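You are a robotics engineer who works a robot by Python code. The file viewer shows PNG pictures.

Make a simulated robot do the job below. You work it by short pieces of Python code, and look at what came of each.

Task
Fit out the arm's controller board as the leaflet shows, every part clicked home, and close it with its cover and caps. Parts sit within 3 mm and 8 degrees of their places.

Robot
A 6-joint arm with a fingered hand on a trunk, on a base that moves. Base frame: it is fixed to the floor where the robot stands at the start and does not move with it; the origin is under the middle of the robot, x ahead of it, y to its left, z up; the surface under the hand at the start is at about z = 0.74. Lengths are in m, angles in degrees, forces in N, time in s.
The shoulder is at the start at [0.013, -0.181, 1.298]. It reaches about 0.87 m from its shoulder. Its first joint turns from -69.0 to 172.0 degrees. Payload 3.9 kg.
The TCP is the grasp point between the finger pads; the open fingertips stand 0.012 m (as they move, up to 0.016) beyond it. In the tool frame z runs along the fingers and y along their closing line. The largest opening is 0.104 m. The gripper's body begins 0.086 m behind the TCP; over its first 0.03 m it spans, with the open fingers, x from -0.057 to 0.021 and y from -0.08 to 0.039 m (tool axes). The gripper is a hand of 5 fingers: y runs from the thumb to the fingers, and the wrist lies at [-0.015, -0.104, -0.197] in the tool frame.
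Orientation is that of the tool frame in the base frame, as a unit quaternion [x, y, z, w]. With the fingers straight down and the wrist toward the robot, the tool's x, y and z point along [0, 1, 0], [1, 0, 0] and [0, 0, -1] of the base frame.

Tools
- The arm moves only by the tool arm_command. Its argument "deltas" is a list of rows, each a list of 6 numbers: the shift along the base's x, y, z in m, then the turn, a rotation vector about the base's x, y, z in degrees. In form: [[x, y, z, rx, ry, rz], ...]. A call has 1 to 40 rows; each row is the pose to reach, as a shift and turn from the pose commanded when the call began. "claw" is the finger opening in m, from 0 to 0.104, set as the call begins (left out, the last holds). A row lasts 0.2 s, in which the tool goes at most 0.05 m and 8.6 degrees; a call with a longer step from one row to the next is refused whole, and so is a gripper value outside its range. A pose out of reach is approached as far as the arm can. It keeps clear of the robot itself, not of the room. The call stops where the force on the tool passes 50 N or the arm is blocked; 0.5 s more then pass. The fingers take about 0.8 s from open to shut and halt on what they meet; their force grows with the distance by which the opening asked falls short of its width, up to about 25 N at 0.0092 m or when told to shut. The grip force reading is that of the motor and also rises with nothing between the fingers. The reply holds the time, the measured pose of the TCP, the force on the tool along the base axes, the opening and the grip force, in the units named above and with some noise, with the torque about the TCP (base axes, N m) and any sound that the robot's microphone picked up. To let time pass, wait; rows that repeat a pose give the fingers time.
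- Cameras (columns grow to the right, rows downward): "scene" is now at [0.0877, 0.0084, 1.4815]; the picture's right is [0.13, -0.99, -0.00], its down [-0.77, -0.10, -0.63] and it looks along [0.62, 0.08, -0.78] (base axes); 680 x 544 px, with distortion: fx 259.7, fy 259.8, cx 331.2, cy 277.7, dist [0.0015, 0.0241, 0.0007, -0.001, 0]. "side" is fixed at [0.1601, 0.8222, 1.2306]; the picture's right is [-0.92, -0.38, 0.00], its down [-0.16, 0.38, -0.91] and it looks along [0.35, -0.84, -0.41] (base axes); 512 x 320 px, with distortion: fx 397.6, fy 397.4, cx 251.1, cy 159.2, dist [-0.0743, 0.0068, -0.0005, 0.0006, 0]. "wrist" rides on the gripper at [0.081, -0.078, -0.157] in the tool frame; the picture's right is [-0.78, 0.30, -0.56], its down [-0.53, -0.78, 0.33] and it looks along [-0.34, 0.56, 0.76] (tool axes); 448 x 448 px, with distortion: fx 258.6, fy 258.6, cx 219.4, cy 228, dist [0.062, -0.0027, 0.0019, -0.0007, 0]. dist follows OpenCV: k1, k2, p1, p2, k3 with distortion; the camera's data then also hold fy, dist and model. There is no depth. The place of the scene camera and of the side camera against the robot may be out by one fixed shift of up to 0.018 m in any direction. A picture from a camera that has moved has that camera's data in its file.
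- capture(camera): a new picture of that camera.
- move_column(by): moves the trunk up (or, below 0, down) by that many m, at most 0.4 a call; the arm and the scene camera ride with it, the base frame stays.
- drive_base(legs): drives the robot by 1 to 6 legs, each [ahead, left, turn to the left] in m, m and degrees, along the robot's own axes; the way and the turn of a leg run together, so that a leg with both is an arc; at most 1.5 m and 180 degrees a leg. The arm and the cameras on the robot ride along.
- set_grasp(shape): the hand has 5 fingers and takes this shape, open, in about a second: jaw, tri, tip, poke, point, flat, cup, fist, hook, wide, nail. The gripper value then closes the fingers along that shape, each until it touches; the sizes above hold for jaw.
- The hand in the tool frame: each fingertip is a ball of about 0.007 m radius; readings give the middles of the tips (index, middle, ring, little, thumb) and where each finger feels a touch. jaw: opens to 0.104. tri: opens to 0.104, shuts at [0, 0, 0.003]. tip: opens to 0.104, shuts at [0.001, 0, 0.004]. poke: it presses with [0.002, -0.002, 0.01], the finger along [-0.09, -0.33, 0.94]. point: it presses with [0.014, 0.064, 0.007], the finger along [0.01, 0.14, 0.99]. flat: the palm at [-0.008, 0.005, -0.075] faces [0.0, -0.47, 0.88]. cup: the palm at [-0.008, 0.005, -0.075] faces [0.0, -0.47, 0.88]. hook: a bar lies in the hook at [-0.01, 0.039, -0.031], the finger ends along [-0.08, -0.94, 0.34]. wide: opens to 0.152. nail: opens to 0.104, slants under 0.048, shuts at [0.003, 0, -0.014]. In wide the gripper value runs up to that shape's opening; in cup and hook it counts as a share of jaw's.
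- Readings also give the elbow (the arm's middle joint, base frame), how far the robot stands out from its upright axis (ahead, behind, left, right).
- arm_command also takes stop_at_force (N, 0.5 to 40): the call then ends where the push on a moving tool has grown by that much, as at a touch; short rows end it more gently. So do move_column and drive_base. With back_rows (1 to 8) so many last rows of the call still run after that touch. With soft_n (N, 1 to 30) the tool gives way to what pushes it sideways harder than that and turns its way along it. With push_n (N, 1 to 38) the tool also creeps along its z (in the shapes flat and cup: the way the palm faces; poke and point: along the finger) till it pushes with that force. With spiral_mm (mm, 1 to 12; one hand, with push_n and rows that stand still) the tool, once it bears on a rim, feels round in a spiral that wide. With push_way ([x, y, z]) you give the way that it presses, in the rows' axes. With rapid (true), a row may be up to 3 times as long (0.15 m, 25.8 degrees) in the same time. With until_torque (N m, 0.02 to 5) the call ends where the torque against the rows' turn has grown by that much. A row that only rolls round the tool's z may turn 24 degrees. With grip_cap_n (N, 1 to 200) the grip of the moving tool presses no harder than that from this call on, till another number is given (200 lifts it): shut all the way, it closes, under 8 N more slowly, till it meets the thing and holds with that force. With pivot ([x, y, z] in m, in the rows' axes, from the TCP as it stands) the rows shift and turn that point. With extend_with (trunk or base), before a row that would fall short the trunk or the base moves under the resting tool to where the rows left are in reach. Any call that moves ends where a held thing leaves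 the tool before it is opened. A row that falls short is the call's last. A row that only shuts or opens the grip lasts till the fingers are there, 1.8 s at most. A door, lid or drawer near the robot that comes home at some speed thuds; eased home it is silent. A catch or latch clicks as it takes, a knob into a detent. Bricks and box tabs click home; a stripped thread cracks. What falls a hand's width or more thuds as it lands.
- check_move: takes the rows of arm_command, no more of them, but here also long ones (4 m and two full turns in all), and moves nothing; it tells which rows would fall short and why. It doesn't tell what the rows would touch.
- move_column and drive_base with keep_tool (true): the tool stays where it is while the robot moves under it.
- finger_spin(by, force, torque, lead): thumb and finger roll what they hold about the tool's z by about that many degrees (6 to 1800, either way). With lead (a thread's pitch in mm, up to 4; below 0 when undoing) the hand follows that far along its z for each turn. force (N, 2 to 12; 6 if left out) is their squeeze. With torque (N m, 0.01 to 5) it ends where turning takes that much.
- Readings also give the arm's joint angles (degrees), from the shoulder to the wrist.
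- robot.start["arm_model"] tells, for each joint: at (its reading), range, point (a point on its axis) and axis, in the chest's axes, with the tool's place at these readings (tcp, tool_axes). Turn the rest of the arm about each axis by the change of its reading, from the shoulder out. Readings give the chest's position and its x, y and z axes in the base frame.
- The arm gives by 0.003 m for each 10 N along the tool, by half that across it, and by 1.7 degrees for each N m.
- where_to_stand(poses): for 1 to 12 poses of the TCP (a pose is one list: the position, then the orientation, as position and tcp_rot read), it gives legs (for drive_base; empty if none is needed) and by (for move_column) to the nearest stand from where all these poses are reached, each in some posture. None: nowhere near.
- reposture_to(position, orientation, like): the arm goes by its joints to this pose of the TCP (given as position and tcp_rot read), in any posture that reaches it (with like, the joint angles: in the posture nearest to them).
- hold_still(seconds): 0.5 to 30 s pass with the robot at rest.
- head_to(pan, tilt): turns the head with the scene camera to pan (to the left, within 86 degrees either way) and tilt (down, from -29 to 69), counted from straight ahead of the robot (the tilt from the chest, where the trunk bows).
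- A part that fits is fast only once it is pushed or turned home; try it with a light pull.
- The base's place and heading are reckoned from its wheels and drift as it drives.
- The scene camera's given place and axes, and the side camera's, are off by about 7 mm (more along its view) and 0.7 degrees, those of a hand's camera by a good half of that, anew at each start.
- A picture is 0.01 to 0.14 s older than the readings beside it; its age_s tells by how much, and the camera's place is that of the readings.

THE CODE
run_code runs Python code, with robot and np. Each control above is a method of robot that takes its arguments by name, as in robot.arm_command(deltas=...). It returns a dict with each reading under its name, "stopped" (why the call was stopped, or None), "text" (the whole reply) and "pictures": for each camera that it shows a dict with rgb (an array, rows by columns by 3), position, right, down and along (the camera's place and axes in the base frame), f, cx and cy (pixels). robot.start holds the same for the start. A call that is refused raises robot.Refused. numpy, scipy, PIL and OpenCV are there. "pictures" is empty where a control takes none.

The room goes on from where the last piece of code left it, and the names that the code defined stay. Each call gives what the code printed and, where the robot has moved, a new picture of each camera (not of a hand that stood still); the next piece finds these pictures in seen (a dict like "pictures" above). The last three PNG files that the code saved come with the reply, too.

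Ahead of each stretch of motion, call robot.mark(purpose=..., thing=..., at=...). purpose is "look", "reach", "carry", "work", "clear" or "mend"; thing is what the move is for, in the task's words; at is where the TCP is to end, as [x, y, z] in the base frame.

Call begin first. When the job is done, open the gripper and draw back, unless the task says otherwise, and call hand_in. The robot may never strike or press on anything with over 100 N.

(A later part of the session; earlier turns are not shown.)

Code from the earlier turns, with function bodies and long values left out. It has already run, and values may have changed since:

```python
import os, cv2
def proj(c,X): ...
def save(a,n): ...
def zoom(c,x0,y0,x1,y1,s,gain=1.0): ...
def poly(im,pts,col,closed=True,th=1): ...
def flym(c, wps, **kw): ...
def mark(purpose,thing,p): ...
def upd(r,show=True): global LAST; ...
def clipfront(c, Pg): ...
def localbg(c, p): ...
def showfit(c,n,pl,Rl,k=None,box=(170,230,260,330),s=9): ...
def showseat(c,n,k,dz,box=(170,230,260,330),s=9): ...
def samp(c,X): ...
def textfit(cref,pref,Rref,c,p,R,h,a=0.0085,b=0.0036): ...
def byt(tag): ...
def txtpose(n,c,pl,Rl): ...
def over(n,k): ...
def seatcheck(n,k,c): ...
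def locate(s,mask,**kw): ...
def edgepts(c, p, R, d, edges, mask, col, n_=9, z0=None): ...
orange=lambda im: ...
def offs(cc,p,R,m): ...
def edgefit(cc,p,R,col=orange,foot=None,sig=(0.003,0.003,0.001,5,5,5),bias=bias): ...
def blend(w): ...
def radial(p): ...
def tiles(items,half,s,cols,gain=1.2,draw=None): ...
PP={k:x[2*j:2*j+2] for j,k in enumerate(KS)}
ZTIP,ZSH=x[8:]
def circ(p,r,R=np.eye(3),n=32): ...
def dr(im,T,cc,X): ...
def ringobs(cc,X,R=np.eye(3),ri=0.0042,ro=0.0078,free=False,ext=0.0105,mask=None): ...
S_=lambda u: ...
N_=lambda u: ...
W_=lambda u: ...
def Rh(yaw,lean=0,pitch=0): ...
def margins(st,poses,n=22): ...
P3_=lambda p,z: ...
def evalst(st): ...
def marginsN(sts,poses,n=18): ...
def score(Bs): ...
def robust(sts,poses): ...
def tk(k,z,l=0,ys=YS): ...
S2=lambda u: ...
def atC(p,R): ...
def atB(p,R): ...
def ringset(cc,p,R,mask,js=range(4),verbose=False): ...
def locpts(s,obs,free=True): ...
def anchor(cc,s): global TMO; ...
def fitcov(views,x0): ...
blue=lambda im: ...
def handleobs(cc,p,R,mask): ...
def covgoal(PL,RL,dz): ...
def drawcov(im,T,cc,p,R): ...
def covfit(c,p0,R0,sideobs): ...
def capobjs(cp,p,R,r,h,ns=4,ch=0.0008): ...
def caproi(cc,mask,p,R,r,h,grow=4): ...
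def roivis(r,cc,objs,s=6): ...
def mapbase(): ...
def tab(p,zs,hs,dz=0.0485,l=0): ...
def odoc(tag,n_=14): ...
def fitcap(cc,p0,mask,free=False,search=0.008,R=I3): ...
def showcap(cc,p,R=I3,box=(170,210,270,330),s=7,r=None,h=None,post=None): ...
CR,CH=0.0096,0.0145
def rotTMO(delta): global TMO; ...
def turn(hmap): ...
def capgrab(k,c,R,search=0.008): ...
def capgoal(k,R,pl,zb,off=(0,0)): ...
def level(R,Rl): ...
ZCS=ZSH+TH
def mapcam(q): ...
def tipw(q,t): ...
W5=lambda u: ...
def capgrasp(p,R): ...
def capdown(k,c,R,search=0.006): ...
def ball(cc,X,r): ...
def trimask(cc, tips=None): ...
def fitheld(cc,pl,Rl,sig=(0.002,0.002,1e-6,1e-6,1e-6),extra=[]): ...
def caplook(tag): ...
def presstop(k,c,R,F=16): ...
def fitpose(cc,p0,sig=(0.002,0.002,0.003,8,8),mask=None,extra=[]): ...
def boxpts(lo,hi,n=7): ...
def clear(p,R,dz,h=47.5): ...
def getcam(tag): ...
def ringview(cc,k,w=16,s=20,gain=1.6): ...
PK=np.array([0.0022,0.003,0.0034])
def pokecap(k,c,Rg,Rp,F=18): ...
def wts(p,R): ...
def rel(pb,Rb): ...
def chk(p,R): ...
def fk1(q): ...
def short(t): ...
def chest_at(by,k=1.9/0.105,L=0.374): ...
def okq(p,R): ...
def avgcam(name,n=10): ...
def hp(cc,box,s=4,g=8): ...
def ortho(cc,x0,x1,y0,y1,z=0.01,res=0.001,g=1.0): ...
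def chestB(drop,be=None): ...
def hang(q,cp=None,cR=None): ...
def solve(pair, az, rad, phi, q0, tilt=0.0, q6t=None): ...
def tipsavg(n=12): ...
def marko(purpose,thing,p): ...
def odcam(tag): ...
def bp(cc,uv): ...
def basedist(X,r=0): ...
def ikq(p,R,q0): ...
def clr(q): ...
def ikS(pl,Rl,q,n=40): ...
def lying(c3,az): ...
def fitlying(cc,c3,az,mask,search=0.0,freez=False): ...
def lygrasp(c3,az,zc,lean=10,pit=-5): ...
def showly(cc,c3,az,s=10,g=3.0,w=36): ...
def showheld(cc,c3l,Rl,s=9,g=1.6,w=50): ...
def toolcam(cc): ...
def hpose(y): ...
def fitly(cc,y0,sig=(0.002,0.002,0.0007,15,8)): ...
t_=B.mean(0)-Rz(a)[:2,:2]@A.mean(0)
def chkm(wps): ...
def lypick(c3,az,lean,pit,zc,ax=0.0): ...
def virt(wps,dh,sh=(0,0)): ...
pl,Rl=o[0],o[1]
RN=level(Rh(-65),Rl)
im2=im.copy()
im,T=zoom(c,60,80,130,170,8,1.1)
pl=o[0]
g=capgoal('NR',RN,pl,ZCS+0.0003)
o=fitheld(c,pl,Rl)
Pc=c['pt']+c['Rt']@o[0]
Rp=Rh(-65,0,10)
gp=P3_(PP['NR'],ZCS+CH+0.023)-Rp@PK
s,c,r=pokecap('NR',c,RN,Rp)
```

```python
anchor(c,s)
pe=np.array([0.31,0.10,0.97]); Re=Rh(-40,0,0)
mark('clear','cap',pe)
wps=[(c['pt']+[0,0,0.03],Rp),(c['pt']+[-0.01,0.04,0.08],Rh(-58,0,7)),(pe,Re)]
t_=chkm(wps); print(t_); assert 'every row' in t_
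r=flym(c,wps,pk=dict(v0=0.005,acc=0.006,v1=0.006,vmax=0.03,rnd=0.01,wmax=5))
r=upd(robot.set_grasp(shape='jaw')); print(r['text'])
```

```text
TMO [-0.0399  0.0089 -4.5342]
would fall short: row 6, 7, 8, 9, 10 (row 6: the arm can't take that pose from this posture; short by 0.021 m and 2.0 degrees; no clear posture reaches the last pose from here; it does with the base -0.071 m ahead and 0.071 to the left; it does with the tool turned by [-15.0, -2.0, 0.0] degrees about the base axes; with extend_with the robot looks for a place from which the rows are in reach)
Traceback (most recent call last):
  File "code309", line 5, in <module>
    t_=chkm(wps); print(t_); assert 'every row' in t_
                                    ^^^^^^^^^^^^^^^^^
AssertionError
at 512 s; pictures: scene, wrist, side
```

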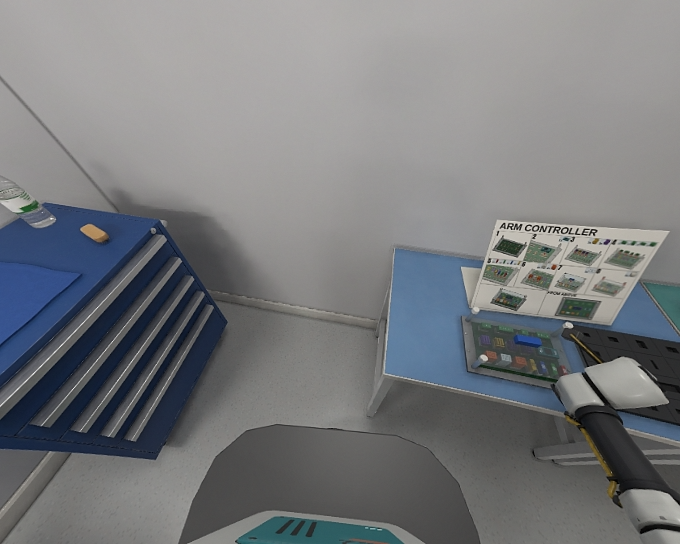

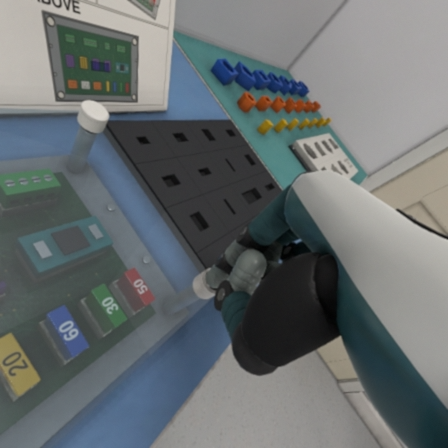

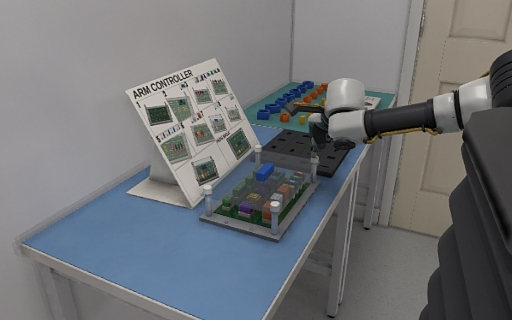

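```python
bx,by,h=mapbase()
for pe in ([0.30,-0.02,0.92],[0.28,0.0,0.93],[0.32,0.03,0.93],[0.30,-0.05,0.94],[0.36,0.25,0.93]):
    for Ra in ((-60,0,10),(-50,0,15),(-40,0,15),(-60,0,20)):
        pe=np.array(pe); Re=Rh(*Ra)
        wps=[(c['pt']+[0,0,0.03],Rp),(pe,Re)]
        print(pe,Ra,np.round(margins((bx,by,h,0.0435),[(pe,Re)],35)[0],1),chkm(wps)[:60])
```

```text
[ 0.3  -0.02  0.92] (-60, 0, 10) [-50.] would fall short: row 6, 7 (row 6: the arm can't take that p
[ 0.3  -0.02  0.92] (-50, 0, 15) [-50.] would fall short: row 6, 7 (row 6: the arm can't take that p
[ 0.3  -0.02  0.92] (-40, 0, 15) [-50.] would fall short: row 6, 7, 8 (row 6: the arm can't take tha
[ 0.3  -0.02  0.92] (-60, 0, 20) [23.7] every row is in reach
[0.28 0.   0.93] (-60, 0, 10) [-50.] would fall short: row 6, 7, 8 (row 6: the arm can't take tha
[0.28 0.   0.93] (-50, 0, 15) [-50.] would fall short: row 6, 7, 8 (row 6: the arm can't take tha
[0.28 0.   0.93] (-40, 0, 15) [-50.] would fall short: row 5, 6, 7, 8 (row 5: the arm can't take 
[0.28 0.   0.93] (-60, 0, 20) [-50.] every row is in reach
[0.32 0.03 0.93] (-60, 0, 10) [29.8] every row is in reach
[0.32 0.03 0.93] (-50, 0, 15) [20.3] every row is in reach
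[0.32 0.03 0.93] (-40, 0, 15) [-50.] would fall short: row 7, 8 (row 7: the arm can't take that p
[0.32 0.03 0.93] (-60, 0, 20) [32.7] every row is in reach
[ 0.3  -0.05  0.94] (-60, 0, 10) [-50.] would fall short: row 5, 6, 7 (row 5: the arm can't take tha
[ 0.3  -0.05  0.94] (-50, 0, 15) [-50.] would fall short: row 5, 6, 7 (row 5: the arm can't take tha
[ 0.3  -0.05  0.94] (-40, 0, 15) [-50.] would fall short: row 5, 6, 7, 8 (row 5: the arm can't take 
[ 0.3  -0.05  0.94] (-60, 0, 20) [-50.] would fall short: row 6, 7 (row 6: the arm can't take that p
[0.36 0.25 0.93] (-60, 0, 10) [-16.4] would fall short: row 11, 12, 13 (row 11: the arm would meet
[0.36 0.25 0.93] (-50, 0, 15) [-15.] would fall short: row 11, 12, 13 (row 11: the arm would meet
[0.36 0.25 0.93] (-40, 0, 15) [-1.5] would fall short: row 11, 12, 13 (row 11: the arm would meet
[0.36 0.25 0.93] (-60, 0, 20) [-27.9] would fall short: row 10, 11, 12, 13 (row 10: the arm would
at 512 s; pictures: scene, wrist, side
```

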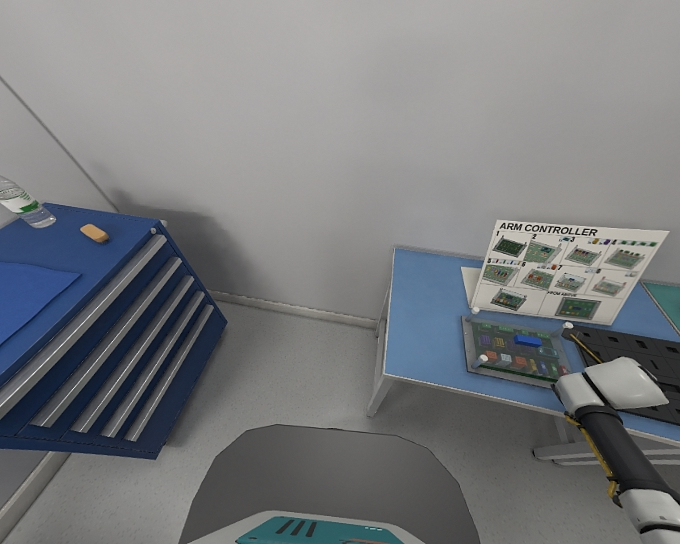

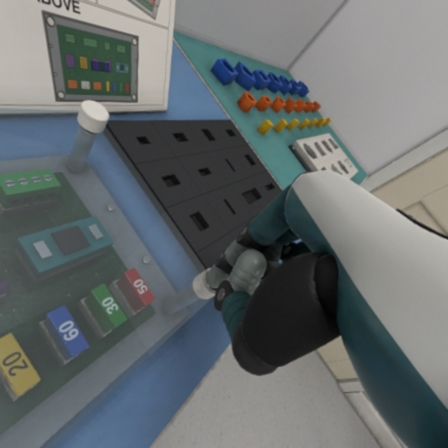

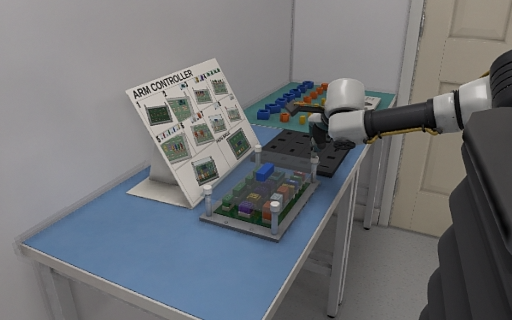

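```python
pe=np.array([0.335,0.0,0.945]); Re=Rh(-62,0,16)
mark('clear','cap',pe)
wps=[(c['pt']+[0,0,0.03],Rp),(pe,Re)]
t_=chkm(wps); print(t_); assert 'every row' in t_
r=flym(c,wps,pk=dict(v0=0.005,acc=0.006,v1=0.006,vmax=0.03,rnd=0.01,wmax=5))
r=upd(robot.set_grasp(shape='jaw')); print(r['text'])
s,c=caplook('final')
im,T=zoom(c,0,60,300,400,3,1.1)
for k in PP:
    poly(im,T(proj(c,circ(P3_(PP[k],ZCS),CR))),(255,0,0)); poly(im,T(proj(c,circ(P3_(PP[k],ZCS+CH),CR))),(255,0,0))
save(im,'a.png')
```

```text
every row is in reach
t 515.5 [0.3764, 0.0211, 0.9415] F [0.4, -0.5, -0.2] gap 0.0001 0.2
t 516.4 [0.3763, 0.021, 0.9413] F [0.4, -0.8, -0.3] gap 0.0963 0.1
t: 516.4
position: [0.3763, 0.021, 0.9413]
tcp_rot: [0.951, 0.276, 0.037, 0.133]
force: [0.4, -0.8, -0.3]
wrist_torque: [0.01, -0.02, 0.02]
finger_gap: 0.0963
gripper_force: 0.1
shape: jaw
fingertips: [[0.0056, 0.0504, 0.0045], [-0.0106, 0.0545, 0.0046], [-0.0283, 0.0511, 0.0014], [-0.043, 0.0482, -0.0152], [0.0008, -0.0552, 0.003]]
joint angles: [-26.8, 52.7, 0.0, 110.1, -8.1, -74.1, 95.1]
elbow: [-0.0187, 0.0856, 1.1485]
trunk travel left (down, up): [-0.443, 0.014]
robot x, y, heading: [-0.0117, 0.5385, 6.1]
stands out: [0.37, 0.289, 0.284, 0.62]
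chest position: [-0.042, 0.5259, 1.3402]
chest axes: [[0.9944, 0.1054, -0.0004], [-0.1054, 0.9944, 0.0038], [0.0008, -0.0038, 1.0]]
head pan, tilt: [5.0, 52.1]
 loc final tcp [0.3369 0.0003 0.9422] rot [ -9.62 -13.56 -55.95] corr [-0.2 -0.   1.2] [-0.12  0.15 -0.01] nL 48 eL 0.07 nS 0 eS None
at 516 s; pictures: scene, wrist, side, a.png
```

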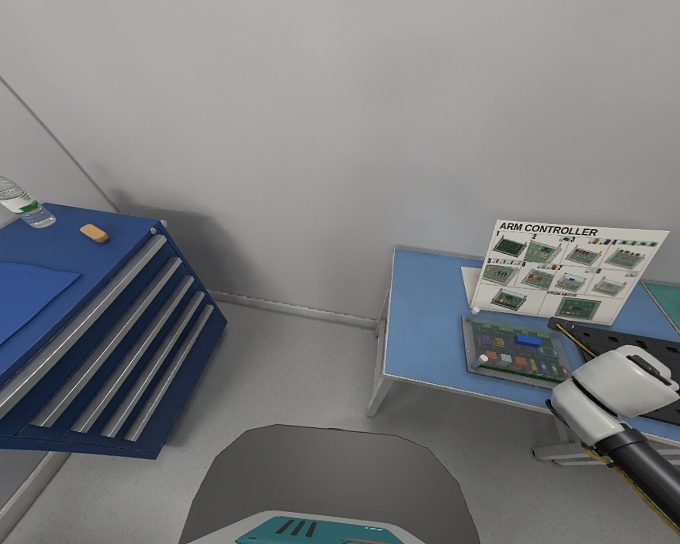

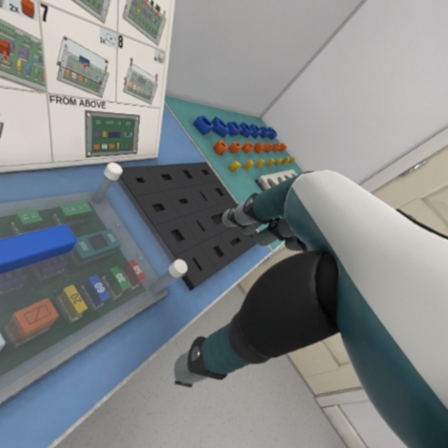

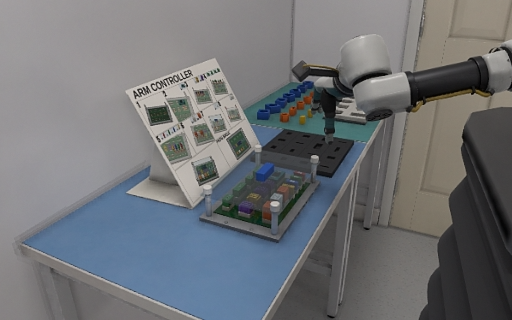

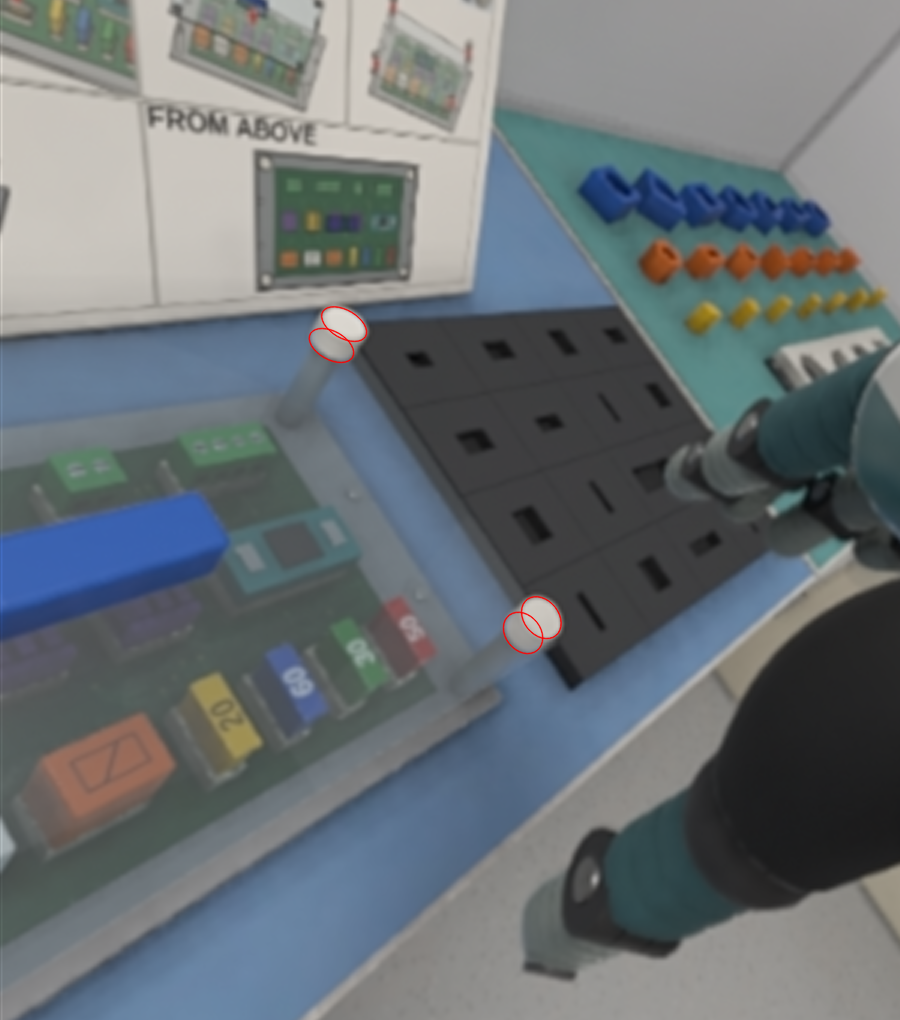

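```python
p_=avgcam('side',12); im=cv2.resize(p_['rgb'][130:255,185:335],None,fx=7,fy=7,interpolation=cv2.INTER_CUBIC); save(im,'a.png')
ims=[]
for k,box in (('NR',(158,250,198,290)),('FR',(92,152,132,192))):
    im,T=zoom(c,*box,14,1.1)
    poly(im,T(proj(c,circ(P3_(PP[k],ZCS),CR))),(255,0,0)); poly(im,T(proj(c,circ(P3_(PP[k],ZCS+CH),CR))),(255,0,0)); ims.append(im)
save(np.hstack(ims),'b.png')
```

```text
at 516 s; pictures: a.png, b.png
```

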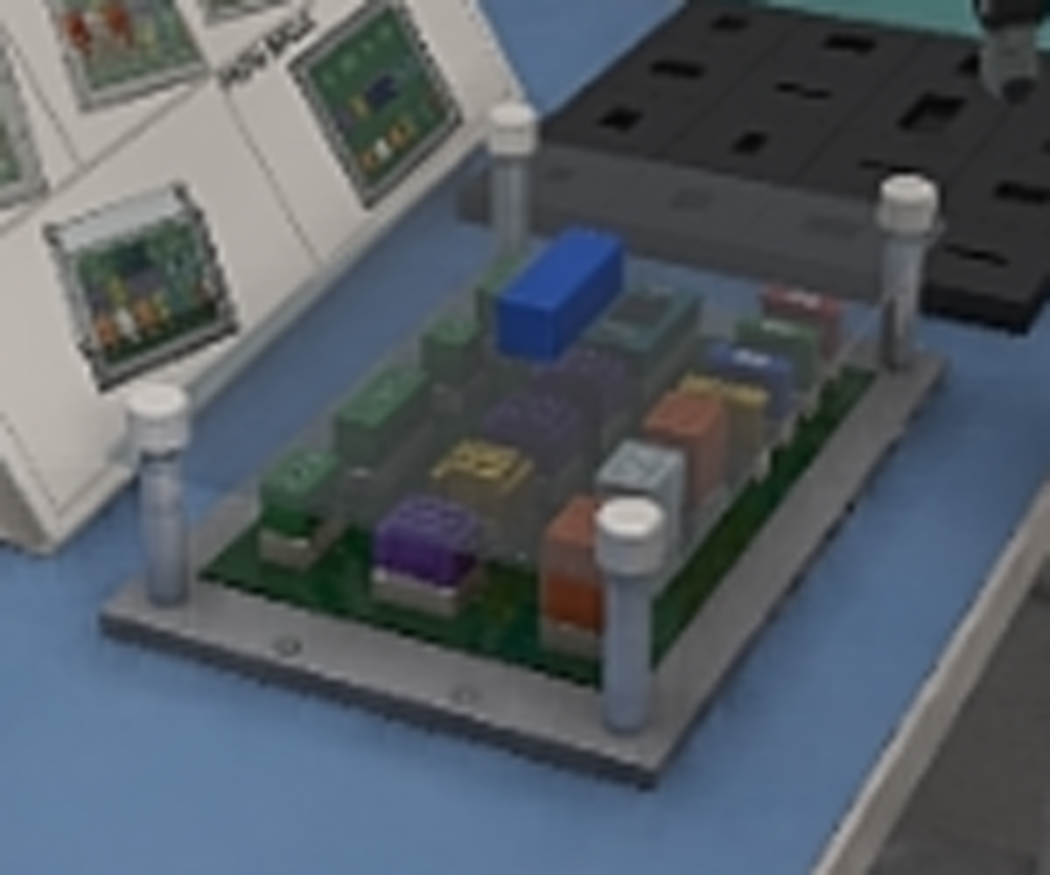

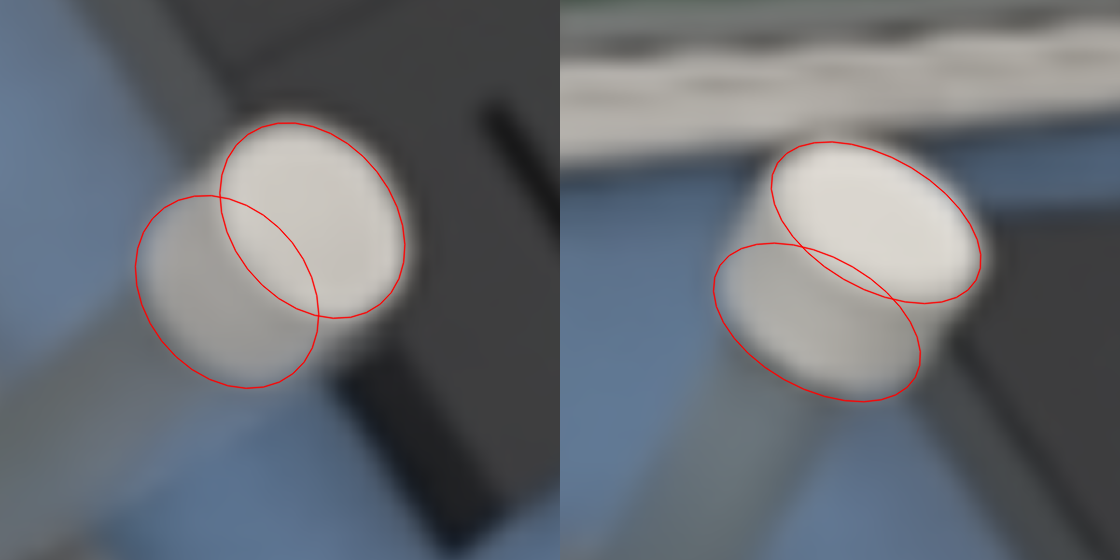

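Request:
hand_in()

```text
Handed in.
```

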